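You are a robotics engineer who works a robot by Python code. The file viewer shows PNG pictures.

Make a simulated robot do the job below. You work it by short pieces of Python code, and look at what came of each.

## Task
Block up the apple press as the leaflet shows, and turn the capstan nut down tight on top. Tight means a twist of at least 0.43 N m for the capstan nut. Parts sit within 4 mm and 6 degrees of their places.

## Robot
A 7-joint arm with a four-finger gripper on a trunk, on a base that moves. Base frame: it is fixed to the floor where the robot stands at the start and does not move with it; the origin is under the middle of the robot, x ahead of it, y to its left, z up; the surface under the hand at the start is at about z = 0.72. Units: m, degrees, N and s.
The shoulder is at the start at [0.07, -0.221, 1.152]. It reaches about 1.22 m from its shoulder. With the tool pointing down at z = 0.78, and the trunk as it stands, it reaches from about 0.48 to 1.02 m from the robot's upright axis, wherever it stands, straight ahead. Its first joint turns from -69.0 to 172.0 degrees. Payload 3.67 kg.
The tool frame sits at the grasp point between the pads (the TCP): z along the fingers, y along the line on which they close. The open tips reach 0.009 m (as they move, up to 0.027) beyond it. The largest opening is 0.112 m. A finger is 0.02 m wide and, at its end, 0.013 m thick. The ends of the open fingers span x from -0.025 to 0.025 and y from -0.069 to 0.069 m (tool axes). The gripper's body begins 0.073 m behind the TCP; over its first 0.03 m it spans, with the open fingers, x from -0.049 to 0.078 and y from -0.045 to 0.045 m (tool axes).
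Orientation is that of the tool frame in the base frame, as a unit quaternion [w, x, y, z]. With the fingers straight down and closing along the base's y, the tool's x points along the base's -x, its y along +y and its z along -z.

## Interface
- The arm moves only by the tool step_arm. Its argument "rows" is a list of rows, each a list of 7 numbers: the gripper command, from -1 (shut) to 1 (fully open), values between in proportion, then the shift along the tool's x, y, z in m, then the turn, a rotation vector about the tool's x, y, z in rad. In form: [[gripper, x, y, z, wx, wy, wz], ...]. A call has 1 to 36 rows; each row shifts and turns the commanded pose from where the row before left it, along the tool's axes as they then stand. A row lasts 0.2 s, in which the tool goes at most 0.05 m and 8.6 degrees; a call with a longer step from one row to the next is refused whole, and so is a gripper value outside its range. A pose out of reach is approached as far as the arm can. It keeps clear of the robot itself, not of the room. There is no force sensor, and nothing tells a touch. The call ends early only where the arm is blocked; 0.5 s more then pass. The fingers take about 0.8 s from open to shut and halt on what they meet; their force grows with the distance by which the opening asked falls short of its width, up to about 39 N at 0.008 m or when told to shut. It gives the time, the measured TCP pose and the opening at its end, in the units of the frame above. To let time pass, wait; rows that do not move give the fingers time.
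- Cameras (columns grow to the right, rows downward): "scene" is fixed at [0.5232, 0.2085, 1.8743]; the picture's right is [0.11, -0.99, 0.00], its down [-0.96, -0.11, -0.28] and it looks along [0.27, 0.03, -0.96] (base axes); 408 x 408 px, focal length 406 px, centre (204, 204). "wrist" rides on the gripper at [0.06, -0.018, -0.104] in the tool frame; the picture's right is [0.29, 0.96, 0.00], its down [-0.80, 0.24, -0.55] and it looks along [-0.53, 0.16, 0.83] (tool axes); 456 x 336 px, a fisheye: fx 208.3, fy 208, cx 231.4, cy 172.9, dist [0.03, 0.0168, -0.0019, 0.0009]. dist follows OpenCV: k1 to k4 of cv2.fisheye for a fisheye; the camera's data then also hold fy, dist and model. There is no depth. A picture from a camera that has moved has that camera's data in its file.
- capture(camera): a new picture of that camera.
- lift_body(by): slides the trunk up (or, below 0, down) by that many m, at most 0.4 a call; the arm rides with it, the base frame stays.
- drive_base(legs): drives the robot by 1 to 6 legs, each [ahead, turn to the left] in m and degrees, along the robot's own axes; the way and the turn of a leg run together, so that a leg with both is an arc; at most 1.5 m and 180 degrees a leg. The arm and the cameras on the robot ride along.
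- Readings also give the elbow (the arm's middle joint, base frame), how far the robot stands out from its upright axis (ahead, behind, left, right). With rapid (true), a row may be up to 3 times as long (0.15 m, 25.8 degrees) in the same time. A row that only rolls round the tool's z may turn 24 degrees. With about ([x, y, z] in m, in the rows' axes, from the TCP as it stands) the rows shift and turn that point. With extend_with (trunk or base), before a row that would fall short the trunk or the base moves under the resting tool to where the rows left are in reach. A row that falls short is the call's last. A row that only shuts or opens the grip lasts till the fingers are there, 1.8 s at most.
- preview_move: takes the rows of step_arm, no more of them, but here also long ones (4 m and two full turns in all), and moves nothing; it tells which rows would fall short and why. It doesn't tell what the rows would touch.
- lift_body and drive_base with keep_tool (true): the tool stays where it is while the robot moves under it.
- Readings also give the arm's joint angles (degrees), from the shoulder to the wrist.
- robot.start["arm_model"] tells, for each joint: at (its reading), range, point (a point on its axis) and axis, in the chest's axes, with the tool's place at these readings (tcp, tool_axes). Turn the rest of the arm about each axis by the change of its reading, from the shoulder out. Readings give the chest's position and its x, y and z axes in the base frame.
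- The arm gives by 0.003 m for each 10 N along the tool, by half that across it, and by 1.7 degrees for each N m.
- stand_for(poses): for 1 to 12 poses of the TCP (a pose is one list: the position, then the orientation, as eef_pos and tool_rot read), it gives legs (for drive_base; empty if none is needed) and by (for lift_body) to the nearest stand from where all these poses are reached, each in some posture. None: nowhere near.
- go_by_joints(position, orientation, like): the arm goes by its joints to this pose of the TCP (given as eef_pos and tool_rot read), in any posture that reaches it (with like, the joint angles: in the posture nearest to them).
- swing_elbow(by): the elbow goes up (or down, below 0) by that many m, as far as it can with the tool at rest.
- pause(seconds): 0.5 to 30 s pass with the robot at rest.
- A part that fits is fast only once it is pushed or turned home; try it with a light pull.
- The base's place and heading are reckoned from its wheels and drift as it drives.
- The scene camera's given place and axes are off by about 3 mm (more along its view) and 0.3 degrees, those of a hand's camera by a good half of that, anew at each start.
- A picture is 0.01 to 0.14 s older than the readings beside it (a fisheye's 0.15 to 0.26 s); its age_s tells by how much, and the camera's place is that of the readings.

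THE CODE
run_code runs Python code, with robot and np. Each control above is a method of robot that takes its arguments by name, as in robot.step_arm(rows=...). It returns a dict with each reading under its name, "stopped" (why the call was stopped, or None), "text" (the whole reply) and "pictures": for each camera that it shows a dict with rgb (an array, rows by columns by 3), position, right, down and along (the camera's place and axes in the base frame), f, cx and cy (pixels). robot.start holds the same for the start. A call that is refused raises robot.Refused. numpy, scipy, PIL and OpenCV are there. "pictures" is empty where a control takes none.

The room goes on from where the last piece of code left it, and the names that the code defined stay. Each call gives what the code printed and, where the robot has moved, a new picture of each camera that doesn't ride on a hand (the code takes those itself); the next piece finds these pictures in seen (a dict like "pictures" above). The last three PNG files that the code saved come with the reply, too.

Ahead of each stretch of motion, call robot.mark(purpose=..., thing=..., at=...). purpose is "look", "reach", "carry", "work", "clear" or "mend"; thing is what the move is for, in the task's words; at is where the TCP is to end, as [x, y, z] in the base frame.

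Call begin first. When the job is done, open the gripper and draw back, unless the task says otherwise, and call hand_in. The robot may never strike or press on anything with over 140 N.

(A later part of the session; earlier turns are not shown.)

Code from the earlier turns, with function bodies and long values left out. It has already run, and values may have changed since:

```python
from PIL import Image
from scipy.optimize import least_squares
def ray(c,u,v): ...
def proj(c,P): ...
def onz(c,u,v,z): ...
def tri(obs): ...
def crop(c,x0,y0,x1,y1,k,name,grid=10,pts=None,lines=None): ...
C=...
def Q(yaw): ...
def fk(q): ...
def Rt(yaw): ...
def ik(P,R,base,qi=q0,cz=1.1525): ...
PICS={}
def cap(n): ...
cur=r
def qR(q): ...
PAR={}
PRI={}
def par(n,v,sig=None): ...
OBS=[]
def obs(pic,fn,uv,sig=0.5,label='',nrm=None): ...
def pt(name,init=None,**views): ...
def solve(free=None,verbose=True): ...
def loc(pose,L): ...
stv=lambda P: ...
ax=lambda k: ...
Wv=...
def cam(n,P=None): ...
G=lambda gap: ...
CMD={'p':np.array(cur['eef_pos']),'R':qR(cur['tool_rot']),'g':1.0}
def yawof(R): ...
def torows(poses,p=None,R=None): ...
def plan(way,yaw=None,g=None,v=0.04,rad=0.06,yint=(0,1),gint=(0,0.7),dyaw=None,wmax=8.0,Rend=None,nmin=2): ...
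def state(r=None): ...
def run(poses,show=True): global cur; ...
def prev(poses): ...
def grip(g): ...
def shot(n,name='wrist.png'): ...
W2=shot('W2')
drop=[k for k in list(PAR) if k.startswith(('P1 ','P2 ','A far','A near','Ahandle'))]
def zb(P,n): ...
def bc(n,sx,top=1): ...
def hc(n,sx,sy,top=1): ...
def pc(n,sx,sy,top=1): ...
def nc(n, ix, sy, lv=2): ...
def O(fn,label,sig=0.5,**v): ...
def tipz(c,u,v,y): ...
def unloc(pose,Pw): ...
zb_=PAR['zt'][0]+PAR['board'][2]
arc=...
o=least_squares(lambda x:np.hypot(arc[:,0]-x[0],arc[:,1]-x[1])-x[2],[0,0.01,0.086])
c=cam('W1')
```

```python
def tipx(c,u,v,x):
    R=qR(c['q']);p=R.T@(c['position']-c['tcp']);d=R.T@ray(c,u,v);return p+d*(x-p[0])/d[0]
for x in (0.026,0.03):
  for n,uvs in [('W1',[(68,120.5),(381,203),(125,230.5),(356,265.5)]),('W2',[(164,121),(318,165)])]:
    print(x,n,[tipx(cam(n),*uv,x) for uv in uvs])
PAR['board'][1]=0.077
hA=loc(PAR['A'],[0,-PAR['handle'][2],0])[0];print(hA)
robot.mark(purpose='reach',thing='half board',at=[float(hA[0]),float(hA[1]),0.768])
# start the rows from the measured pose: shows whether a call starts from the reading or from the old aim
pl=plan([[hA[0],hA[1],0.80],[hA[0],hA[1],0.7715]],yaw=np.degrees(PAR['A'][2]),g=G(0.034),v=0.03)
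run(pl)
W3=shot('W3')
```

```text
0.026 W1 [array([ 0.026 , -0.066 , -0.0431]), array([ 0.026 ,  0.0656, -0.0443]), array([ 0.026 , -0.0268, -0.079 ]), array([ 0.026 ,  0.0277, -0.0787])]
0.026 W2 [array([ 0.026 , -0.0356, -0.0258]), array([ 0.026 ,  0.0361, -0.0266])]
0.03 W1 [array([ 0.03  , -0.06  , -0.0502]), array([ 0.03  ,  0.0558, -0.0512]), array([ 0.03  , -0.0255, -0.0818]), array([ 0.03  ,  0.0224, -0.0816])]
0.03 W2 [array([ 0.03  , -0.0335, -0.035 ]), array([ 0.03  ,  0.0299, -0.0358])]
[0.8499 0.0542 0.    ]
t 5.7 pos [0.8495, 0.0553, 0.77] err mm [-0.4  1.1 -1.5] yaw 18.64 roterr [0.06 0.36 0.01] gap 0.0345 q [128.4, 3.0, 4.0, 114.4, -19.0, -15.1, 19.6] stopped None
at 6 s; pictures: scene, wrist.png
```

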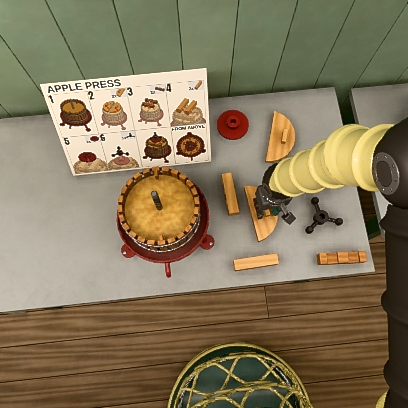

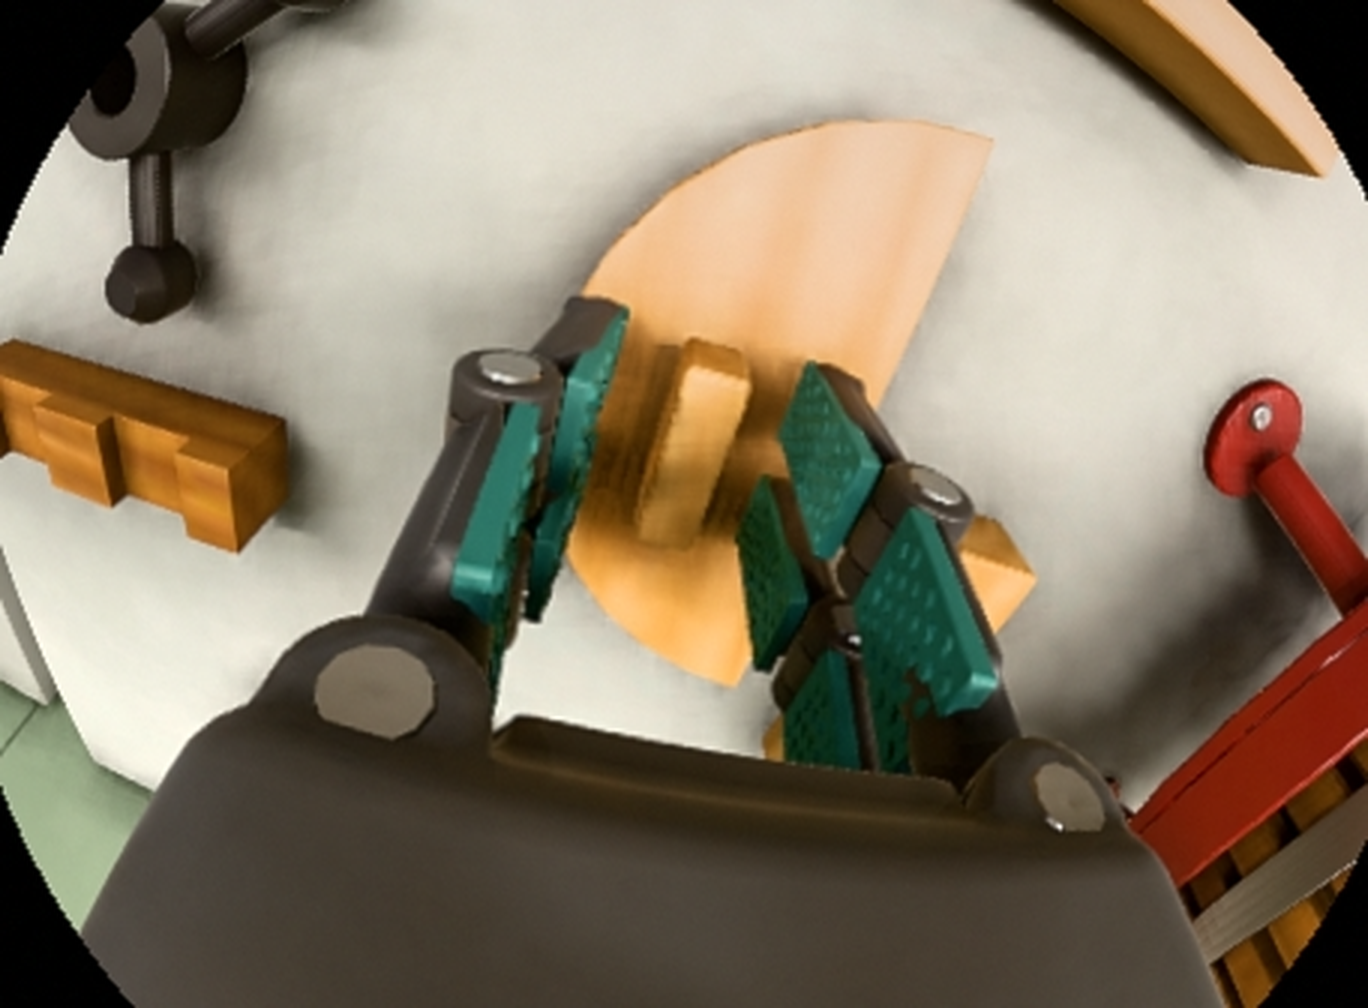

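```python
CMD['p']=np.array(cur['eef_pos']);CMD['R']=qR(cur['tool_rot'])
crop(W3,185,30,340,240,6,'a.png')
crop(W3,0,70,110,195,9,'b.png')
```

```text
at 6 s; pictures: a.png, b.png
```

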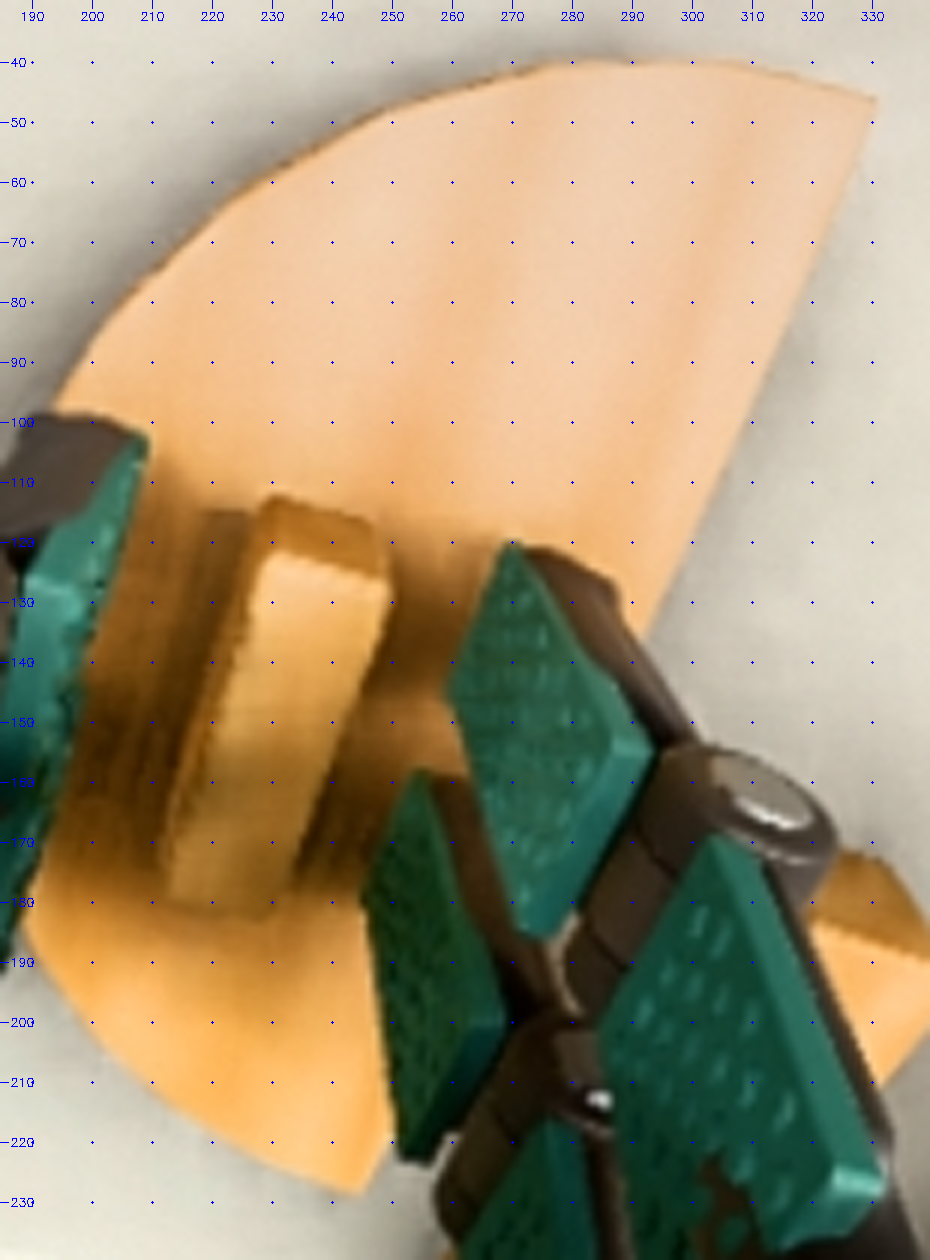

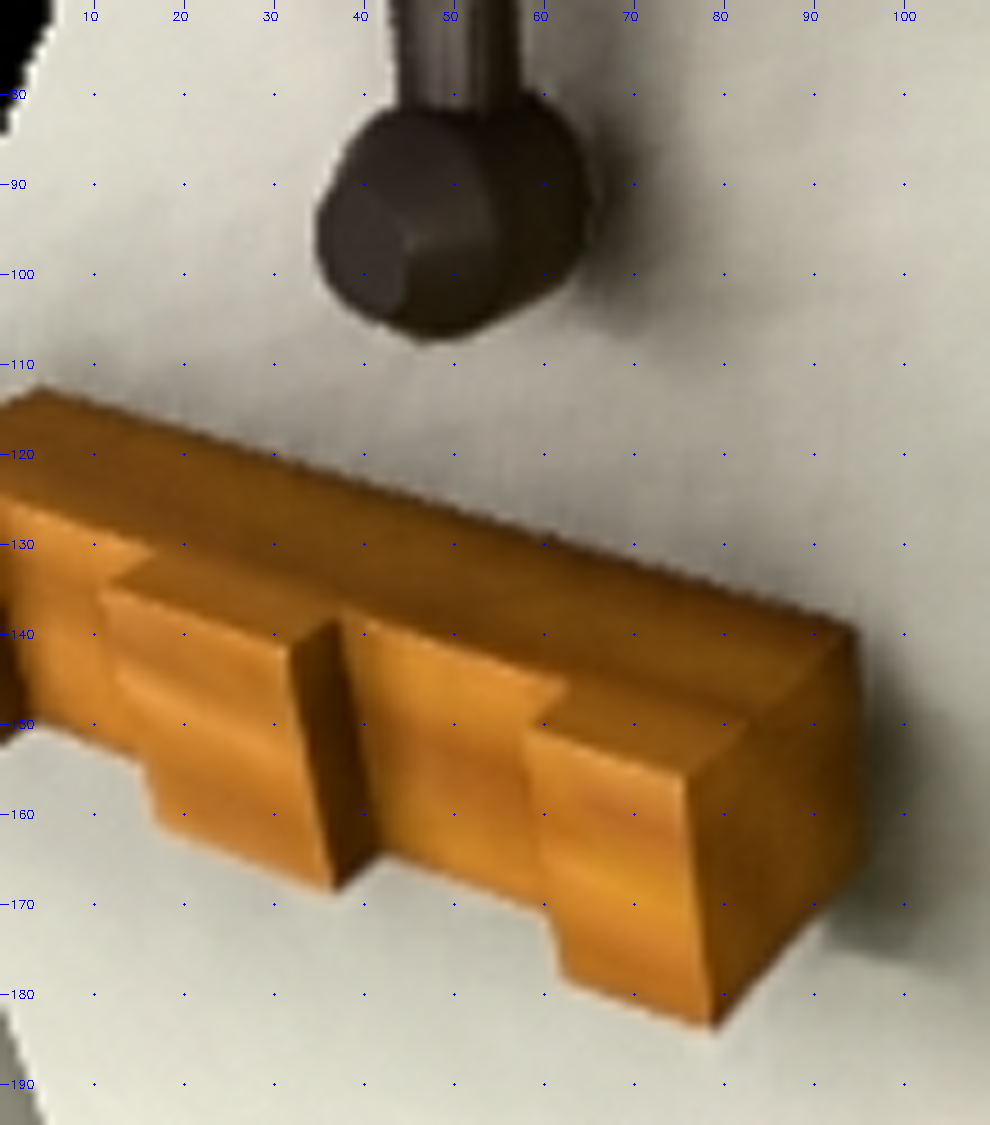

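```python
O(bc('A',1),'A+',W3=(245,228.8));O(bc('A',-1),'A-',W3=(331,46))
O(hc('A',-1,-1),'h',0.7,W3=(228.3,121.3));O(hc('A',-1,1),'h',0.7,W3=(250,126.3));O(hc('A',1,-1),'h',0.7,W3=(212.3,179.7));O(hc('A',1,1),'h',0.7,W3=(230.5,183))
O(hc('A',-1,-1,0),'hb',0.7,W3=(228.7,111.7));O(hc('A',-1,1,0),'hb',0.7,W3=(247.3,116.3))
for ix,sy,lv,uv in [(-1,1,2,(10.7,135.3)),(1,1,2,(31.5,141.7)),(2,1,2,(57.7,150.2)),(3,1,2,(75.7,156)),(-1,-1,2,(17,161.3)),(1,-1,2,(36.5,168.8)),(2,-1,2,(62,178.3)),(3,-1,2,(78.8,184.2)),(-3,1,0,(4.3,112.5)),(3,1,0,(95,139.3)),(3,-1,0,(96,165)),(1,1,1,(37.3,137.5)),(1,-1,1,(42.3,164.5)),(-1,1,1,(17.5,131)),(2,1,1,(63.3,145.5))]:
    O(nc('N1',ix,sy,lv),'N1',W3=uv)
pt('bolt',W3=(419.7,138.3))
O(pc('P1',1,-1),'P1',W3=(440.5,58.5));O(pc('P1',1,-1,0),'P1b',W3=(415.5,54));O(pc('P2',-1,1),'P2',W3=(345,191.5))
PRI['board']=(np.array([0.0856,0.077,0.018]),np.array([1,.001,1]))
solve()
c=cam('W3')
for uv in [(269.8,119.8),(259,144.5),(254,158),(245,179.5)]: print(tipz(c,*uv,0.01725))
hA=loc(PAR['A'],[0,-PAR['handle'][2],0])[0];print(hA,cur['eef_pos'])
```

```text
scene [-0.0001 -0.0045  0.0035 -0.0009  0.0025 -0.0032] +- [0.0023 0.0031 0.0031 0.0026 0.0024 0.0034]
mount [ 0.0007  0.0001  0.0004 -0.0039  0.0039 -0.0016] +- [0.0016 0.0014 0.0015 0.0021 0.0024 0.0024]
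d_W0 [ 0.      0.0003  0.0014  0.0014 -0.0004  0.0003] +- [0.001  0.001  0.001  0.0021 0.0018 0.0019]
press [0.7796 0.3353 0.2065] +- [0.0017 0.0018 0.0032]
rim [0.0927 0.94  ] +- [0.0005 0.0022]
sptop [1.0271] +- [0.0023]
pulp [0.9159] +- [0.0037]
nut [ 0.8433 -0.108   0.7495] +- [0.0018 0.0023 0.0031]
ball1 [ 0.8927 -0.0894  0.7371] +- [0.0023 0.0023 0.0037]
ball2 [ 0.8024 -0.0751  0.7397] +- [0.0021 0.0022 0.0042]
bolt [0.7364 0.2014 0.7293] +- [0.0017 0.0019 0.002 ]
drift [ 0.0029 -0.0066 -0.006 ] +- [0.0016 0.0017 0.0029]
d_W1 [ 0.0002  0.0003 -0.0007  0.0005 -0.      0.001 ] +- [0.0005 0.0005 0.0007 0.0013 0.0013 0.0013]
d_W2 [-0.0004 -0.0002  0.0019 -0.0005  0.0007 -0.0007] +- [0.0004 0.0004 0.0007 0.0014 0.0015 0.0011]
zt [0.7212] +- [0.0019]
board [0.0852 0.077  0.0179] +- [0.0005 0.001  0.0011]
handle [0.0211 0.0064 0.0415 0.0199] +- [0.0002 0.0002 0.0004 0.0008]
nb [0.0644 0.0147 0.0312 0.014  0.0455 0.008 ] +- [0.0004 0.0001 0.0004 0.0002 0.0003 0.0003]
pb [0.0613 0.0142 0.0282] +- [0.0004 0.0002 0.0007]
A [0.836  0.0935 0.3244] +- [0.0016 0.0017 0.0039]
B [ 1.0862  0.0526 -0.0965] +- [0.0023 0.0021 0.0102]
N1 [ 0.9535 -0.1009  1.8588] +- [0.0018 0.0018 0.004 ]
N2 [ 0.731  -0.1679  1.7119] +- [0.0018 0.002  0.0102]
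P1 [0.6947 0.071  1.8236] +- [0.0016 0.0017 0.0069]
P2 [0.8883 0.1595 0.2695] +- [0.0017 0.0018 0.0076]
d_W3 [ 0.0002 -0.0001 -0.0006 -0.     -0.0012  0.0003] +- [0.0004 0.0004 0.0007 0.0013 0.0016 0.0011]
[('W2', 'h', 0.7), ('W0', 'P2 near-y', 0.83), ('W3', 'h', 1.21), ('W3', 'h', 0.73)]
[0.0271 0.0173 0.0195]
[0.0081 0.0173 0.0213]
[-0.002   0.0173  0.0201]
[-0.0211  0.0173  0.0202]
[0.8493 0.0542 0.    ] [0.8495, 0.0553, 0.77]
at 6 s; pictures: none, as the robot has not moved
```

```python
import time
def shot(n,name='wrist.png',wait=0.4):
    time.sleep(wait)
    w=cap(n);par('d_'+n,np.zeros(6),[.0005]*3+[.0015]*3);Image.fromarray(w['rgb']).resize((1368,1008),Image.LANCZOS).save(name)
    print(n,'cam vs last reading',np.round((w['position']-(w['tcp']+qR(w['q'])@[0.06,-0.018,-0.104]))*1000,1));return w
grip(-1)
W4=shot('W4','a.png')
assert 0.008<cur['finger_gap']<0.016
tA=loc(PAR['press'],[0,-0.0555,1.008])[0]
robot.mark(purpose='carry',thing='half board',at=[float(tA[0]),float(tA[1]),0.966])
pl=plan([[0.848,0.06,0.90],[0.835,0.11,1.025],tA],yaw=np.degrees(PAR['press'][2]),rad=0.07,yint=(0.15,0.9))
for P,R,g in pl: print(P,round(np.hypot(*(P[:2]-PAR['press'][:2])),3))
run(pl)
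W5=shot('W5')
```

```text
t 6.3 pos [0.8492, 0.0541, 0.7709] err mm [-0.3 -1.2  0.9] yaw 18.64 roterr [0. 0. 0.] gap 0.0143 q [128.5, 3.1, 4.1, 114.5, -19.0, -15.1, 19.6] stopped None
W4 cam vs last reading [0.1 0.7 0.2]
[0.8493 0.0558 0.7851] 0.288
[0.849  0.0569 0.8154] 0.287
[0.8484 0.059  0.8531] 0.285
[0.847  0.0641 0.8905] 0.279
[0.8447 0.0729 0.9272] 0.27
[0.8415 0.0852 0.9628] 0.258
[0.8364 0.1047 0.9945] 0.237
[0.8285 0.1354 1.0144] 0.206
[0.8192 0.1716 1.0186] 0.168
[0.8098 0.2081 1.0153] 0.131
[0.8004 0.2445 1.0116] 0.093
[0.7941 0.2688 1.0092] 0.068
[0.791 0.281 1.008] 0.056
t 9.5 pos [0.7894, 0.2815, 1.0072] err mm [-1.6  0.5 -0.8] yaw 11.93 roterr [-0.23 -0.02  0.11] gap 0.0143 q [148.6, -9.7, 21.2, 106.7, -5.2, -40.9, 34.7] stopped None
W5 cam vs last reading [ 0.2 -0.2  1.2]
at 9 s; pictures: scene, a.png, wrist.png
```

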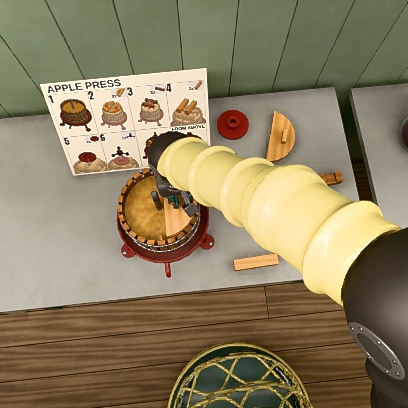

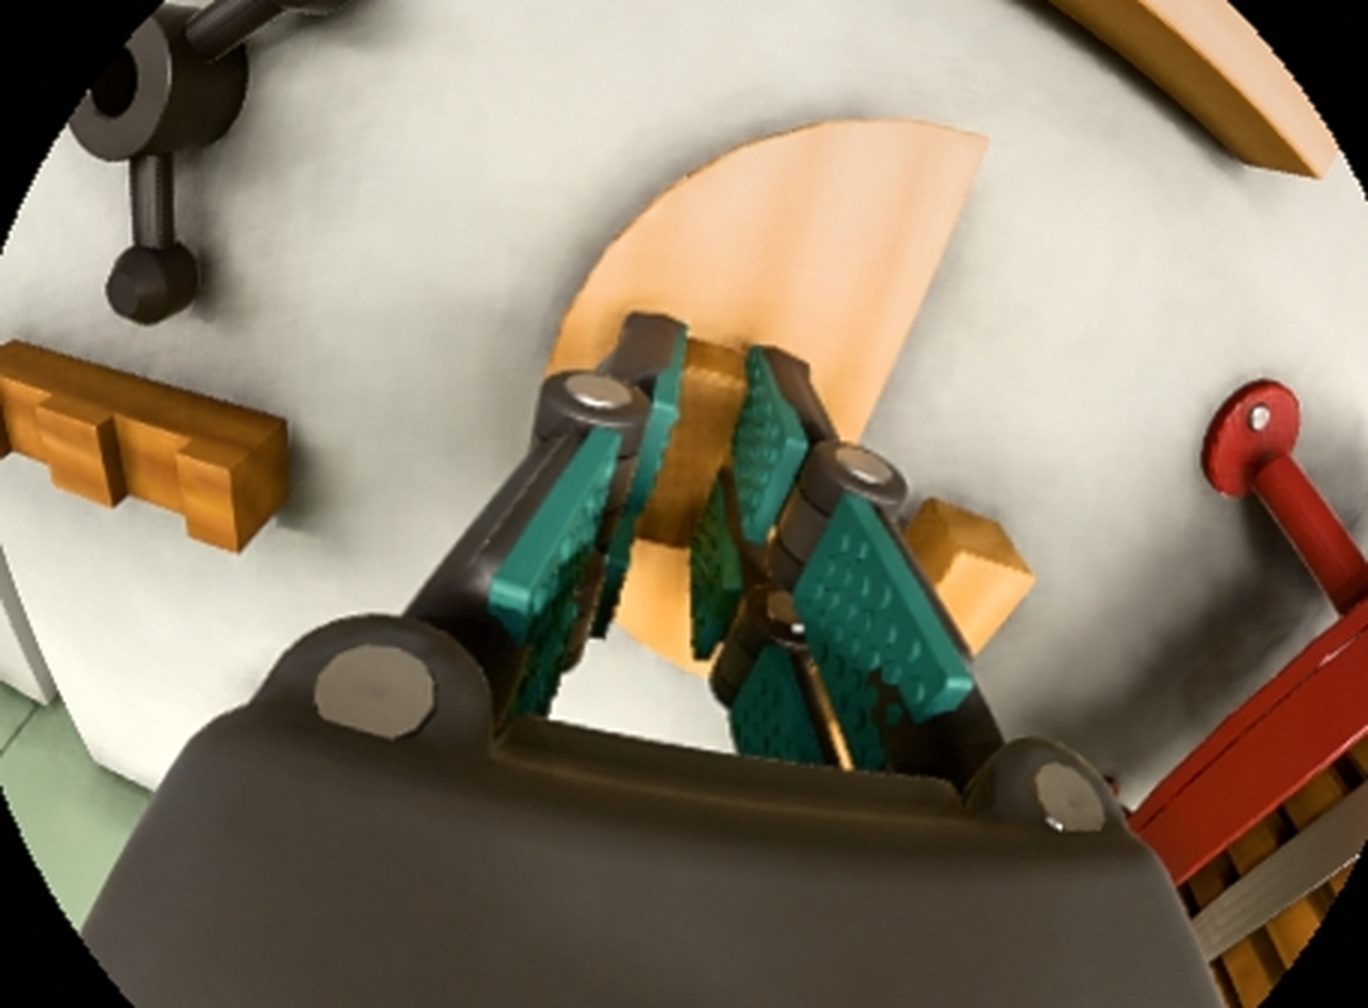

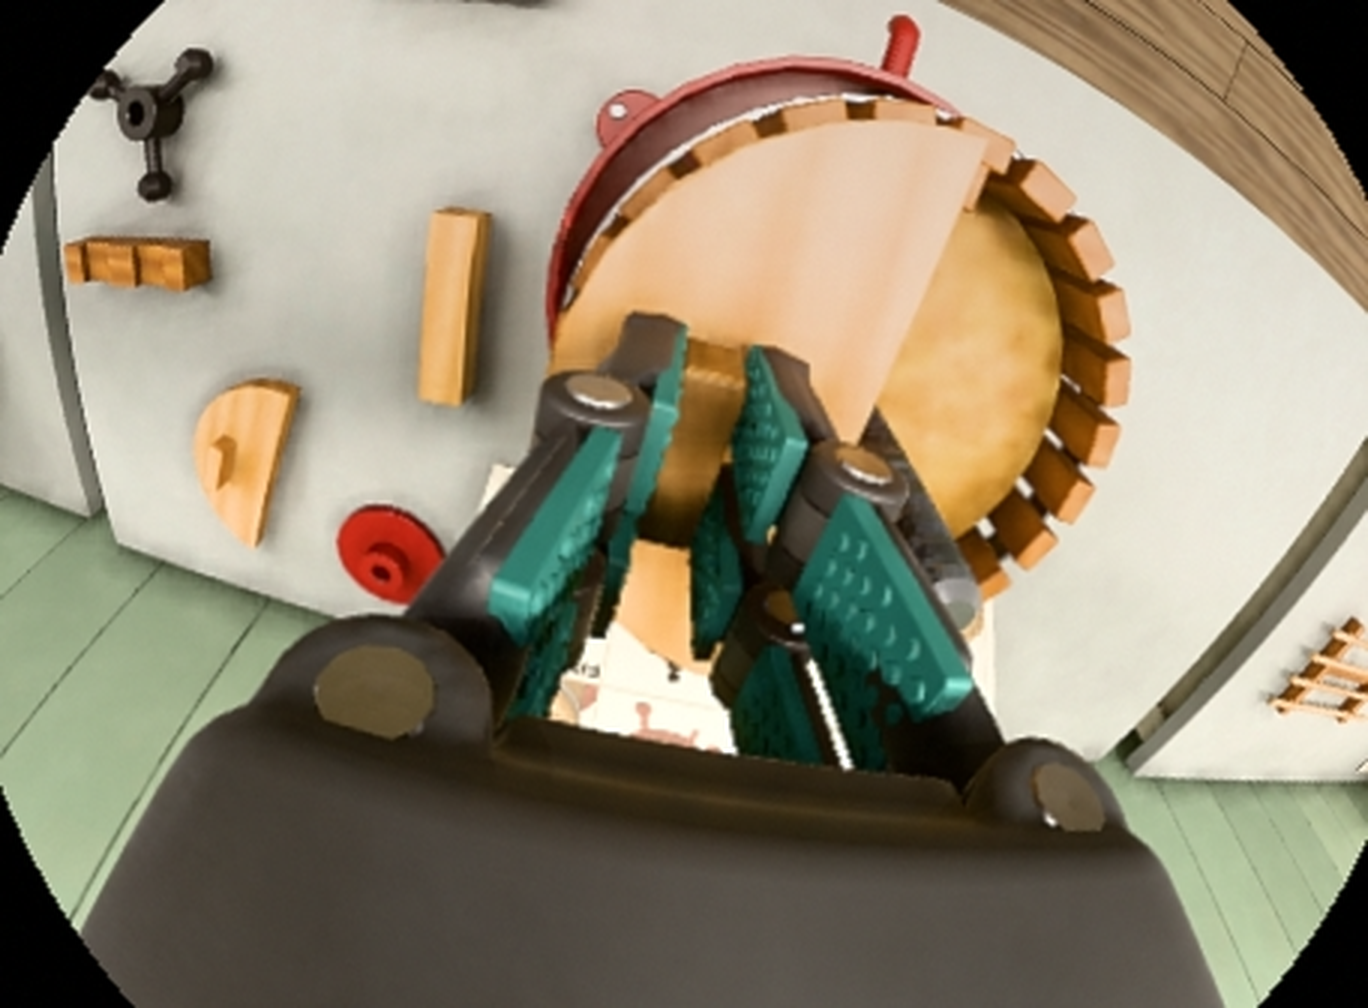

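```python
for k in list(PRI):
    if k.startswith('d_W'): PRI[k]=(np.zeros(6),np.array([.0008]*3+[.002]*3))
def stc(i,sr,st): 
    def fn(P):
        a=np.pi+i*np.pi/12;r_=P['rim'][0]+sr*P['stave'][0];t=st*P['stave'][1]
        return loc(P['press'],[r_*np.cos(a)-t*np.sin(a),r_*np.sin(a)+t*np.cos(a),P['rim'][1]])
    return fn
par('stave',[0.0055,0.0095])
def stave_lines(P=PAR): return [np.vstack([stc(i,a,b)(P) for a,b in[(-1,-1),(-1,1),(1,1),(1,-1),(-1,-1)]]) for i in range(24)]
crop(cam('W5'),290,25,390,215,7,'a.png')
crop(cam('W5'),175,20,345,130,8,'b.png')
crop(cam('W5'),175,20,390,215,6,'c.png',lines=stave_lines(),pts=ax('sptop')(PAR))
```

```text
at 9 s; pictures: a.png, b.png, c.png
```

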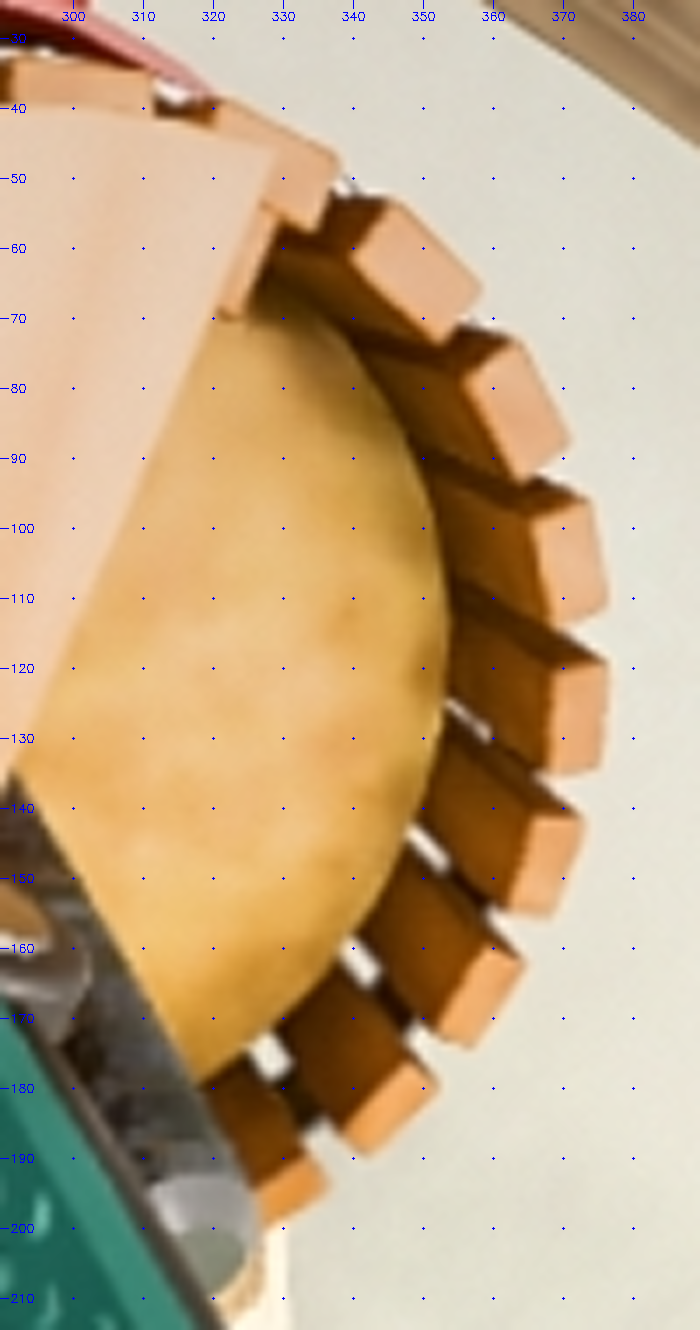

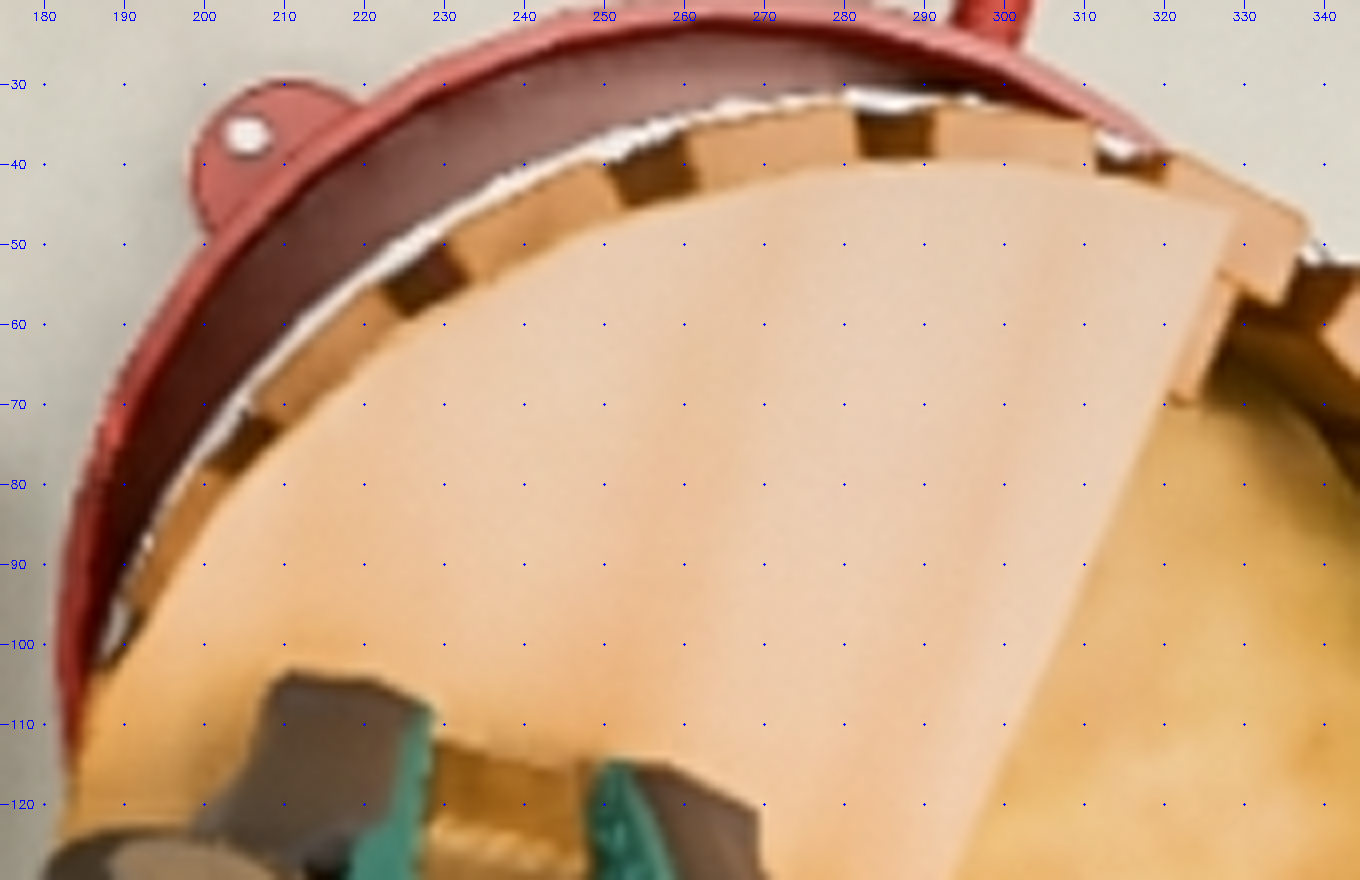

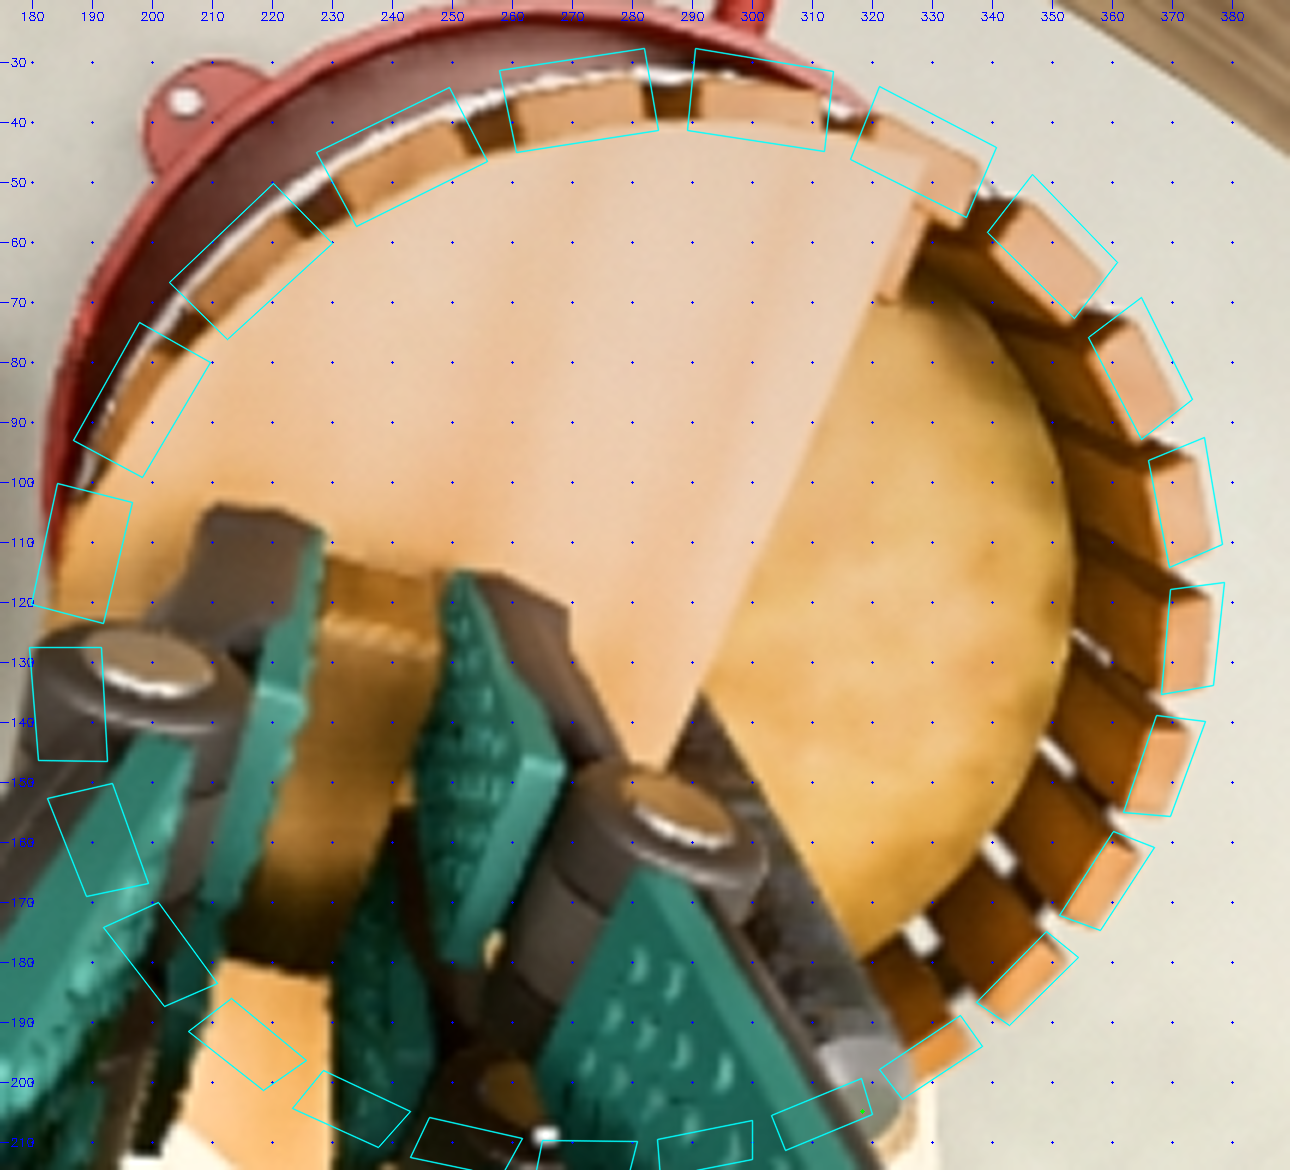

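```python
from scipy.ndimage import map_coordinates, gaussian_filter
for i,st,o_,i_ in [(23,1,(345.8,53),(339.7,61.3)),(23,-1,(358.5,65.3),(352.3,73.7)),(22,1,(363.3,72.7),(355.8,78)),(22,-1,(371,87.5),(363.5,93.3)),(21,1,(373.7,95.3),(365.7,98)),(21,-1,(376.5,111),(368.7,114)),(20,1,(376.3,119),(368.5,119.7)),(20,-1,(375,134.3),(367.8,135.3)),(19,1,(373.3,141),(366,140.3)),(19,-1,(368.3,155.5),(361.7,154.5)),(18,1,(364.7,162),(358.7,159.7)),(18,-1,(357,174.5),(351.8,172)),(17,1,(352.3,179.5),(347.8,176)),(17,-1,(342.3,190),(338,186.3)),(0,-1,(338.3,47.3),(334.7,57.7)),(0,1,(321,38.3),None),(1,-1,(311.7,35.3),None),(1,1,(291.3,32.5),None),(2,-1,(281.3,32.5),None),(2,1,(259.8,35.5),None),(3,-1,(250,39.3),None),(3,1,(230.3,48.7),None),(4,-1,(222,55),None),(4,1,(206.3,69.7),None)]:
    O(stc(i,1,st),'stc',W5=o_)
    if i_:O(stc(i,-1,st),'stc',W5=i_)
O(ax('sptop'),'top',0.8,W5=(318.5,204.5));pt('bolt',W5=(205.3,36.3));pt('nut',W5=(45,37))
def edges(pic,fn,label,w=2.5,sig=0.7,keep=None,thr=6):
    """fn(P)->Nx3 samples along a curve; finds the picture's edge along the normal and adds it as observations"""
    c=cam(pic);uv=proj(c,fn(PAR));t=np.gradient(uv,axis=0);t/=np.linalg.norm(t,axis=1)[:,None];n=np.stack([-t[:,1],t[:,0]],1)
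    im=gaussian_filter(c['rgb'].astype(float),(0.5,0.5,0));ss=np.arange(-w-.5,w+.51,0.1);idx=[];out=[]
    for i in range(len(uv)):
        if keep is not None and not keep(*uv[i]):continue
        prof=0
        for dt in(-1,0,1):
            q=uv[i]+dt*t[i]+ss[:,None]*n[i];prof=prof+np.stack([map_coordinates(im[...,k],[q[:,1],q[:,0]],order=3,prefilter=False) for k in range(3)],1)/3
        gr=np.linalg.norm(prof[10:]-prof[:-10],axis=1);j=gr.argmax()
        if 0<j<len(gr)-1 and gr[j]>thr: idx.append(i);out.append(uv[i]+ss[j+5]*n[i])
    if idx: obs(pic,lambda P,idx=idx:fn(P)[idx],out,sig,label,n[idx])
    return len(idx)
def unobs(label): OBS[:]=[o for o in OBS if o[4]!=label]
par('bR',[0.0855,0.009])
def barc(n,a0=5,a1=175,N=40,top=1):
    def fn(P):
        R_,s_=P['bR'];e=np.degrees(np.arcsin(s_/R_));a=np.radians(np.linspace(a0,a1,N)*(180-2*e)/180+e)
        return loc(P[n],np.stack([-R_*np.cos(a),s_-R_*np.sin(a),np.full(N,zb(P,n)+top*P['board'][2])],1))
    return fn
def bstr(n,x0,x1,N=20,top=1): return lambda P:loc(P[n],np.stack([np.linspace(x0,x1,N),np.zeros(N),np.full(N,zb(P,n)+top*P['board'][2])],1))
print(edges('W2',barc('A',3,78,20),'arc'),edges('W2',barc('A',118,176,14),'arc'),edges('W2',bstr('A',-.08,.08),'str'),edges('W3',barc('A',3,70,20),'arc'),edges('W3',barc('A',130,176,10),'arc'),edges('W3',bstr('A',-.08,-.02),'str'))
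solve()
def inhand(pose,z,c0,c1):
    # moves a part's pose (x,y,yaw,z) from the hand pose of picture c0 to that of c1
    a,b=cam(c0),cam(c1);Ra=np.stack([a['right'],a['down'],a['along']],1);Rb=np.stack([b['right'],b['down'],b['along']],1);D=Rb@Ra.T
    p=D@(np.array([pose[0],pose[1],z])-a['position'])+b['position'];return np.array([p[0],p[1],pose[2]+np.arctan2(D[1,0],D[0,0]),p[2]])
par('A4',PAR['A']);
for it in range(2):
    unobs('e4');edges('W4',barc('A4',3,75,20),'e4');edges('W4',bstr('A4',-.08,-.005),'e4');solve(['A4'],False)
O(bc('A4',-1),'e4',W4=(329.2,46));solve(['A4'],False)
A5=inhand(PAR['A4'],PAR['zt'][0],'W4','W5');par('A5',A5);print('A4',PAR['A4'],'A5',A5)
for it in range(2):
    unobs('e5');edges('W5',barc('A5',3,60,20),'e5',thr=3);edges('W5',bstr('A5',-.07,-.005),'e5');PRI['A5']=(A5.copy(),np.array([.002,.002,.01,.0003]));solve(['A5'],False)
print(PAR['A5'],'in press frame',unloc(PAR['press'],PAR['A5'][[0,1,3]]),np.degrees(PAR['A5'][2]-PAR['press'][2]))
crop(cam('W5'),175,20,390,215,6,'c.png',lines=stave_lines()+[barc('A5',0,180)(PAR),bstr('A5',-.085,.085)(PAR)],pts=ax('sptop')(PAR))
```

```text
20 14 20 20 10 20
scene [ 0.0003 -0.0034  0.005  -0.0026  0.0029 -0.0045] +- [0.0023 0.0029 0.0036 0.0026 0.0024 0.0034]
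mount [ 0.0003  0.      0.0005 -0.0036  0.0021 -0.001 ] +- [0.0014 0.0014 0.0015 0.0019 0.0022 0.0023]
d_W0 [-0.      0.0002  0.0005  0.0007 -0.0009  0.0005] +- [0.0008 0.0008 0.0007 0.0019 0.0019 0.0019]
press [0.7812 0.3364 0.2063] +- [0.0016 0.0018 0.0028]
rim [0.0931 0.9366] +- [0.0005 0.002 ]
sptop [1.0244] +- [0.0019]
pulp [0.9121] +- [0.0036]
nut [ 0.8433 -0.1084  0.7497] +- [0.0018 0.0022 0.003 ]
ball1 [ 0.8931 -0.0902  0.7365] +- [0.0023 0.0023 0.0038]
ball2 [ 0.8029 -0.0758  0.7386] +- [0.0021 0.0022 0.0043]
bolt [0.737  0.2008 0.7285] +- [0.0017 0.0018 0.0021]
drift [ 0.0031 -0.0054 -0.0058] +- [0.0016 0.0016 0.0029]
d_W1 [ 0.0008  0.0017 -0.0019 -0.0009  0.0006  0.0008] +- [0.0007 0.0009 0.0009 0.0016 0.0017 0.0014]
d_W2 [-0.0004 -0.0001  0.0015 -0.0004  0.0004 -0.0006] +- [0.0006 0.0005 0.0008 0.0017 0.0018 0.0013]
zt [0.7203] +- [0.0021]
board [0.0854 0.077  0.0175] +- [0.0005 0.001  0.0009]
handle [0.0211 0.0064 0.0417 0.0204] +- [0.0002 0.0002 0.0003 0.0007]
nb [0.0646 0.0147 0.0313 0.0141 0.0457 0.008 ] +- [0.0004 0.0001 0.0004 0.0002 0.0003 0.0003]
pb [0.0614 0.0142 0.028 ] +- [0.0004 0.0002 0.0007]
A [0.8367 0.0931 0.3204] +- [0.0016 0.0016 0.0034]
B [ 1.0875  0.0518 -0.0974] +- [0.0023 0.002  0.0102]
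N1 [ 0.9542 -0.102   1.858 ] +- [0.0018 0.0018 0.0039]
N2 [ 0.7313 -0.1687  1.7103] +- [0.0019 0.002  0.0102]
P1 [0.6952 0.0707 1.8231] +- [0.0017 0.0017 0.0067]
P2 [0.889  0.1591 0.2681] +- [0.0017 0.0017 0.0075]
d_W3 [ 0.0003 -0.0001 -0.0011  0.0006 -0.0022  0.0005] +- [0.0006 0.0005 0.0009 0.0017 0.0021 0.0013]
d_W4 [ 0. -0. -0. -0.  0. -0.] +- [0.0008 0.0008 0.0008 0.002  0.002  0.002 ]
d_W5 [-0.0006 -0.001   0.0004  0.0009  0.0006 -0.0004] +- [0.0006 0.0008 0.0007 0.0017 0.0018 0.0015]
stave [0.0047 0.0086] +- [0.0001 0.0001]
bR [0.0858 0.0092] +- [0.0005 0.0004]
[('W2', 'h', 0.71), ('W0', 'P2 near-y', 0.92), ('W3', 'h', 1.28), ('W3', 'h', 0.76)]
A4 [0.8371 0.0941 0.318 ] A5 [0.7815 0.3201 0.2024 0.9575]
[0.7816 0.32   0.2008 0.9577] in press frame [[-0.003  -0.0161  0.9577]] -0.31841133376782277
at 9 s; pictures: c.png
```

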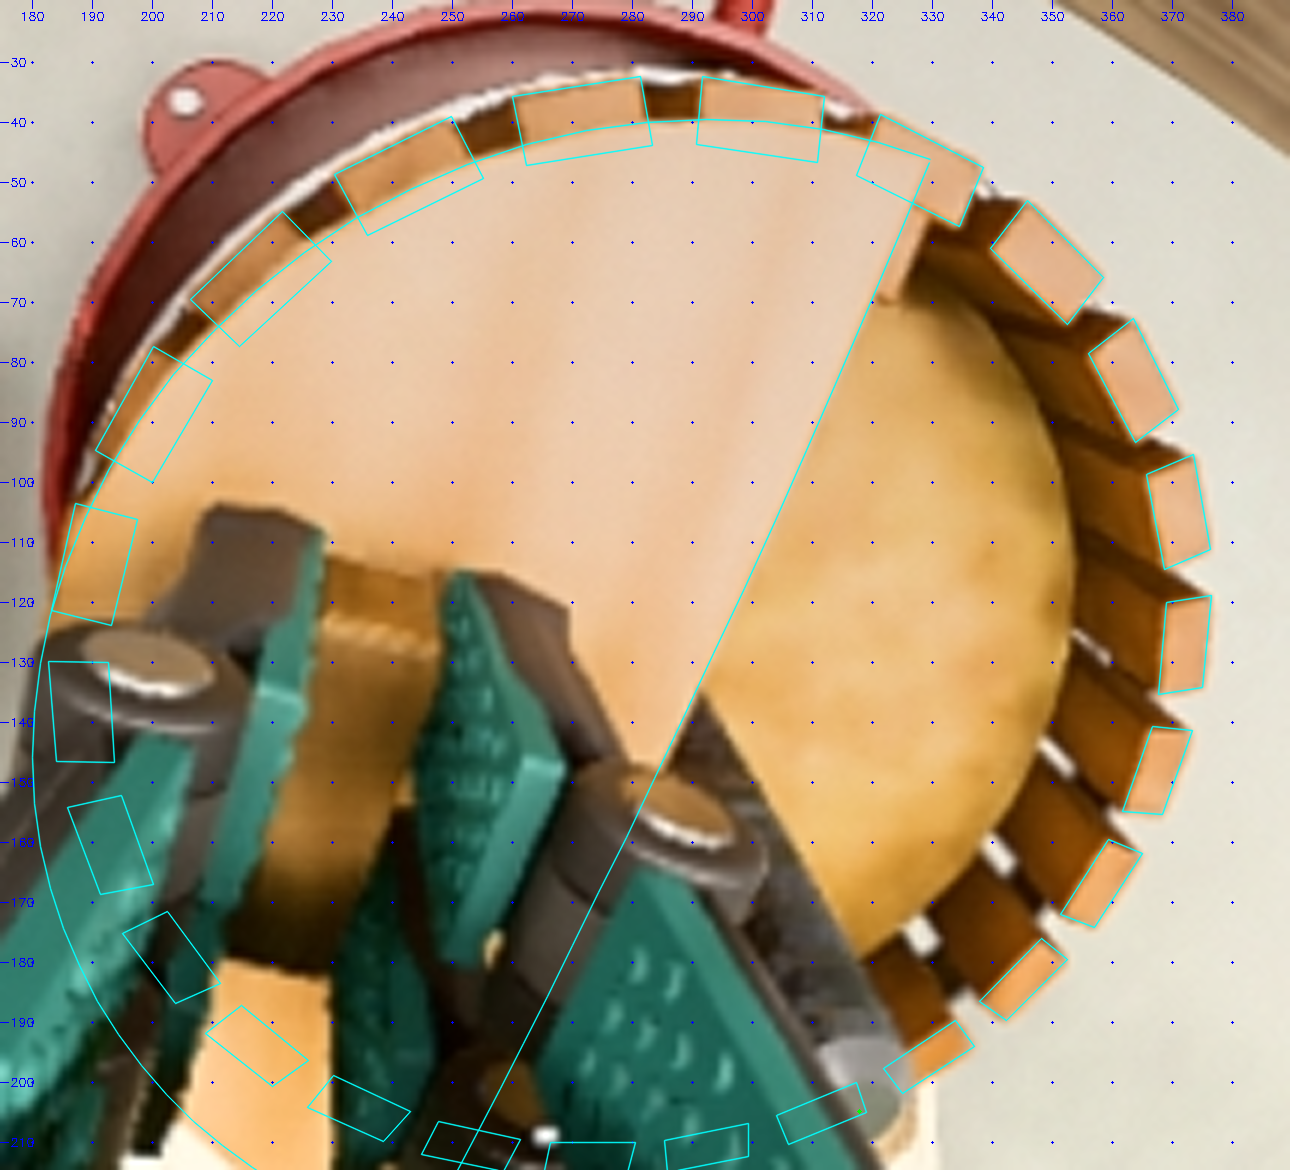

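```python
par('pr',[0.087])
def circ(pose,r,z,a0=0,a1=360,N=40):
    a=np.radians(np.linspace(a0,a1,N));return loc(pose,np.stack([r*np.cos(a),r*np.sin(a),np.full(N,z)],1))
pf=lambda a0,a1,N:(lambda P:circ(P['press'],P['pr'][0],P['pulp'][0],a0,a1,N))
for it in range(2):
    unobs('pe');print(edges('W5',pf(65,160,20),'pe',w=4),edges('W1',pf(15,150,25),'pe'),edges('W1',pf(-80,-15,12),'pe'),edges('S0',pf(10,90,15),'pe',w=2),edges('S0',pf(-70,-10,12),'pe',w=2))
    solve(['pr','pulp'],False);print(PAR['pr'],PAR['pulp'])
d=loc(PAR['press'],[0,-0.0094,0])[0]-[*PAR['A5'][:2],0];print(d)
p1=CMD['p']+[d[0],d[1],-0.010];p2=CMD['p']+[d[0],d[1],PAR['pulp'][0]+0.007-PAR['A5'][3]]
pl=plan([p1,p2],dyaw=0.3,v=0.012,rad=0.005,yint=(0,0.3))
run(pl)
W6=shot('W6')
```

```text
20 23 11 12 12
[0.0867] [0.9084]
20 24 11 14 10
[0.0866] [0.9082]
[0.0015 0.0072 0.    ]
t 11.1 pos [0.79, 0.2882, 0.9654] err mm [-2.5  0.1 -0.2] yaw 11.93 roterr [-0.22 -0.14 -0.19] gap 0.0143 q [144.9, -11.4, 20.5, 106.4, -5.2, -37.2, 35.0] stopped None
W6 cam vs last reading [ 2.   0.4 -1.4]
at 11 s; pictures: scene, wrist.png
```

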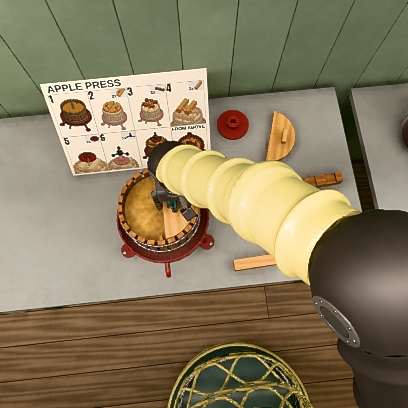

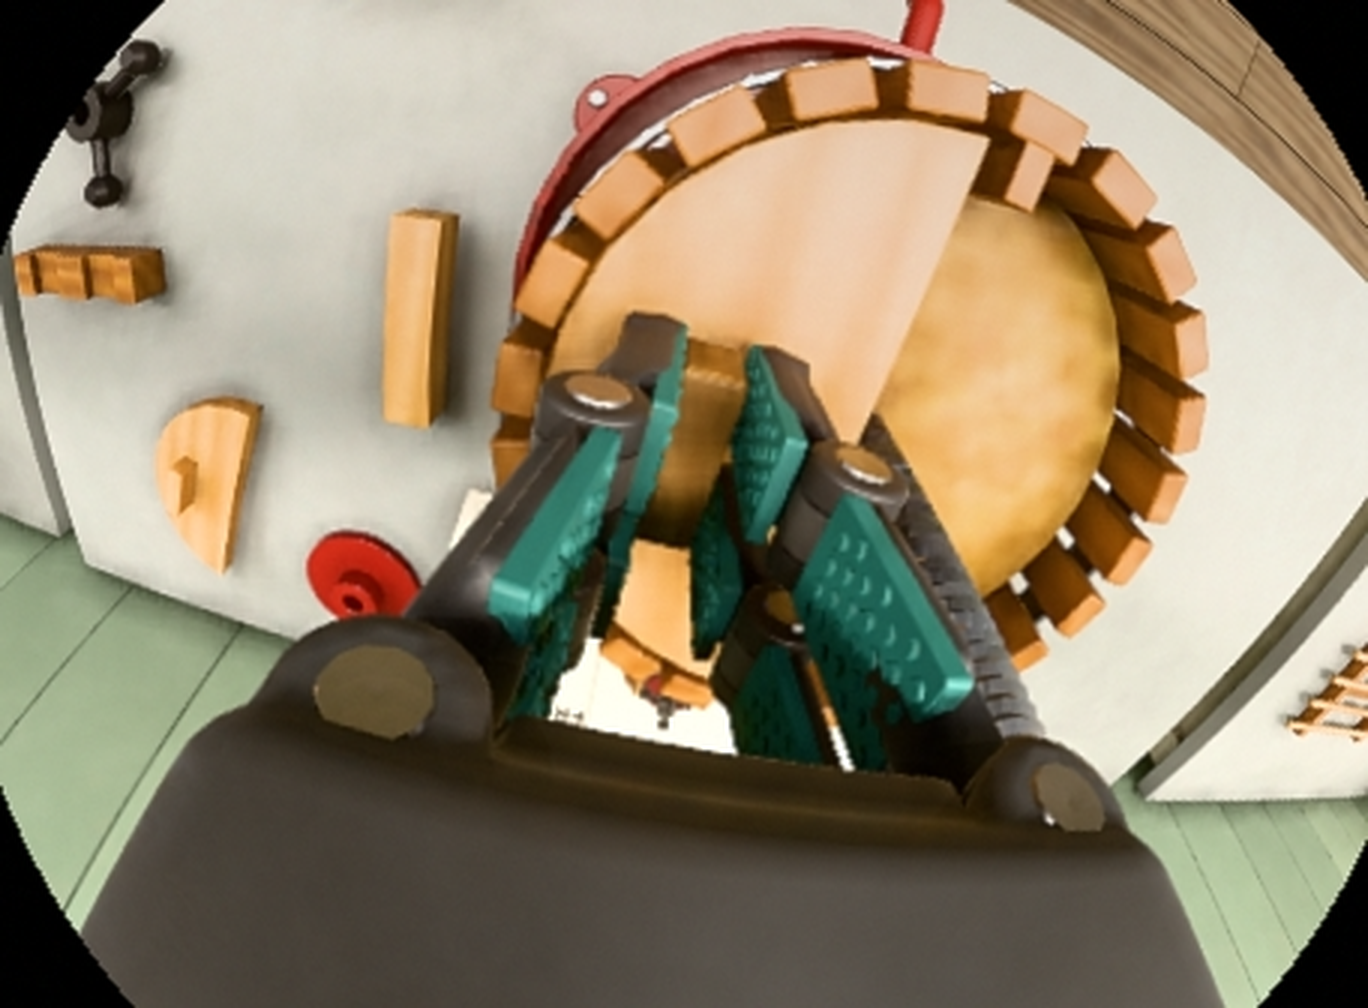

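```python
def seg(f0,f1,N=3,m=0.25): return lambda P:(lambda a,b:a+(b-a)*np.linspace(m,1-m,N)[:,None])(f0(P),f1(P))
def st_edges(pic,I,label,w=2.5,sides=(0,1,2,3)):
    n=0
    for i in I:
        cs=[(-1,-1),(-1,1),(1,1),(1,-1),(-1,-1)]
        for k in sides: n+=edges(pic,seg(stc(i,*cs[k]),stc(i,*cs[k+1]),2,0.33),label,w=w,thr=10)
    return n
def solve_local(free,pics,verbose=False):
    global OBS
    full=OBS;OBS=[o for o in full if o[0] in pics]
    try: solve(free,verbose)
    finally: OBS=full
for it in range(2):
    unobs('s6');print(st_edges('W6',[16,17,18,19,20,21,22,23,1,2,3,4,5],'s6',w=3-it));solve_local(['d_W6'],['W6'])
pt('bolt',W6=(199,32.5))
edges('W6',pf(65,160,20),'pe',w=3)
A6=inhand(PAR['A5'][:3],PAR['A5'][3],'W5','W6');print(PAR['d_W6'],'A6 in press',unloc(PAR['press'],A6[[0,1,3]]),np.degrees(A6[2]-PAR['press'][2]))
solve_local(['pr','pulp'],['W1','W5','W6','S0']);print(PAR['pr'],PAR['pulp'])
crop(cam('W6'),155,10,410,245,5,'c.png',lines=stave_lines()+[pf(0,360,60)(PAR)])
```

```text
94
95
[-0.0004 -0.0009  0.0008  0.002  -0.0008  0.0019] A6 in press [[ 0.0006 -0.0096  0.9133]] -0.2810240483829717
[0.0867] [0.9077]
at 11 s; pictures: c.png
```

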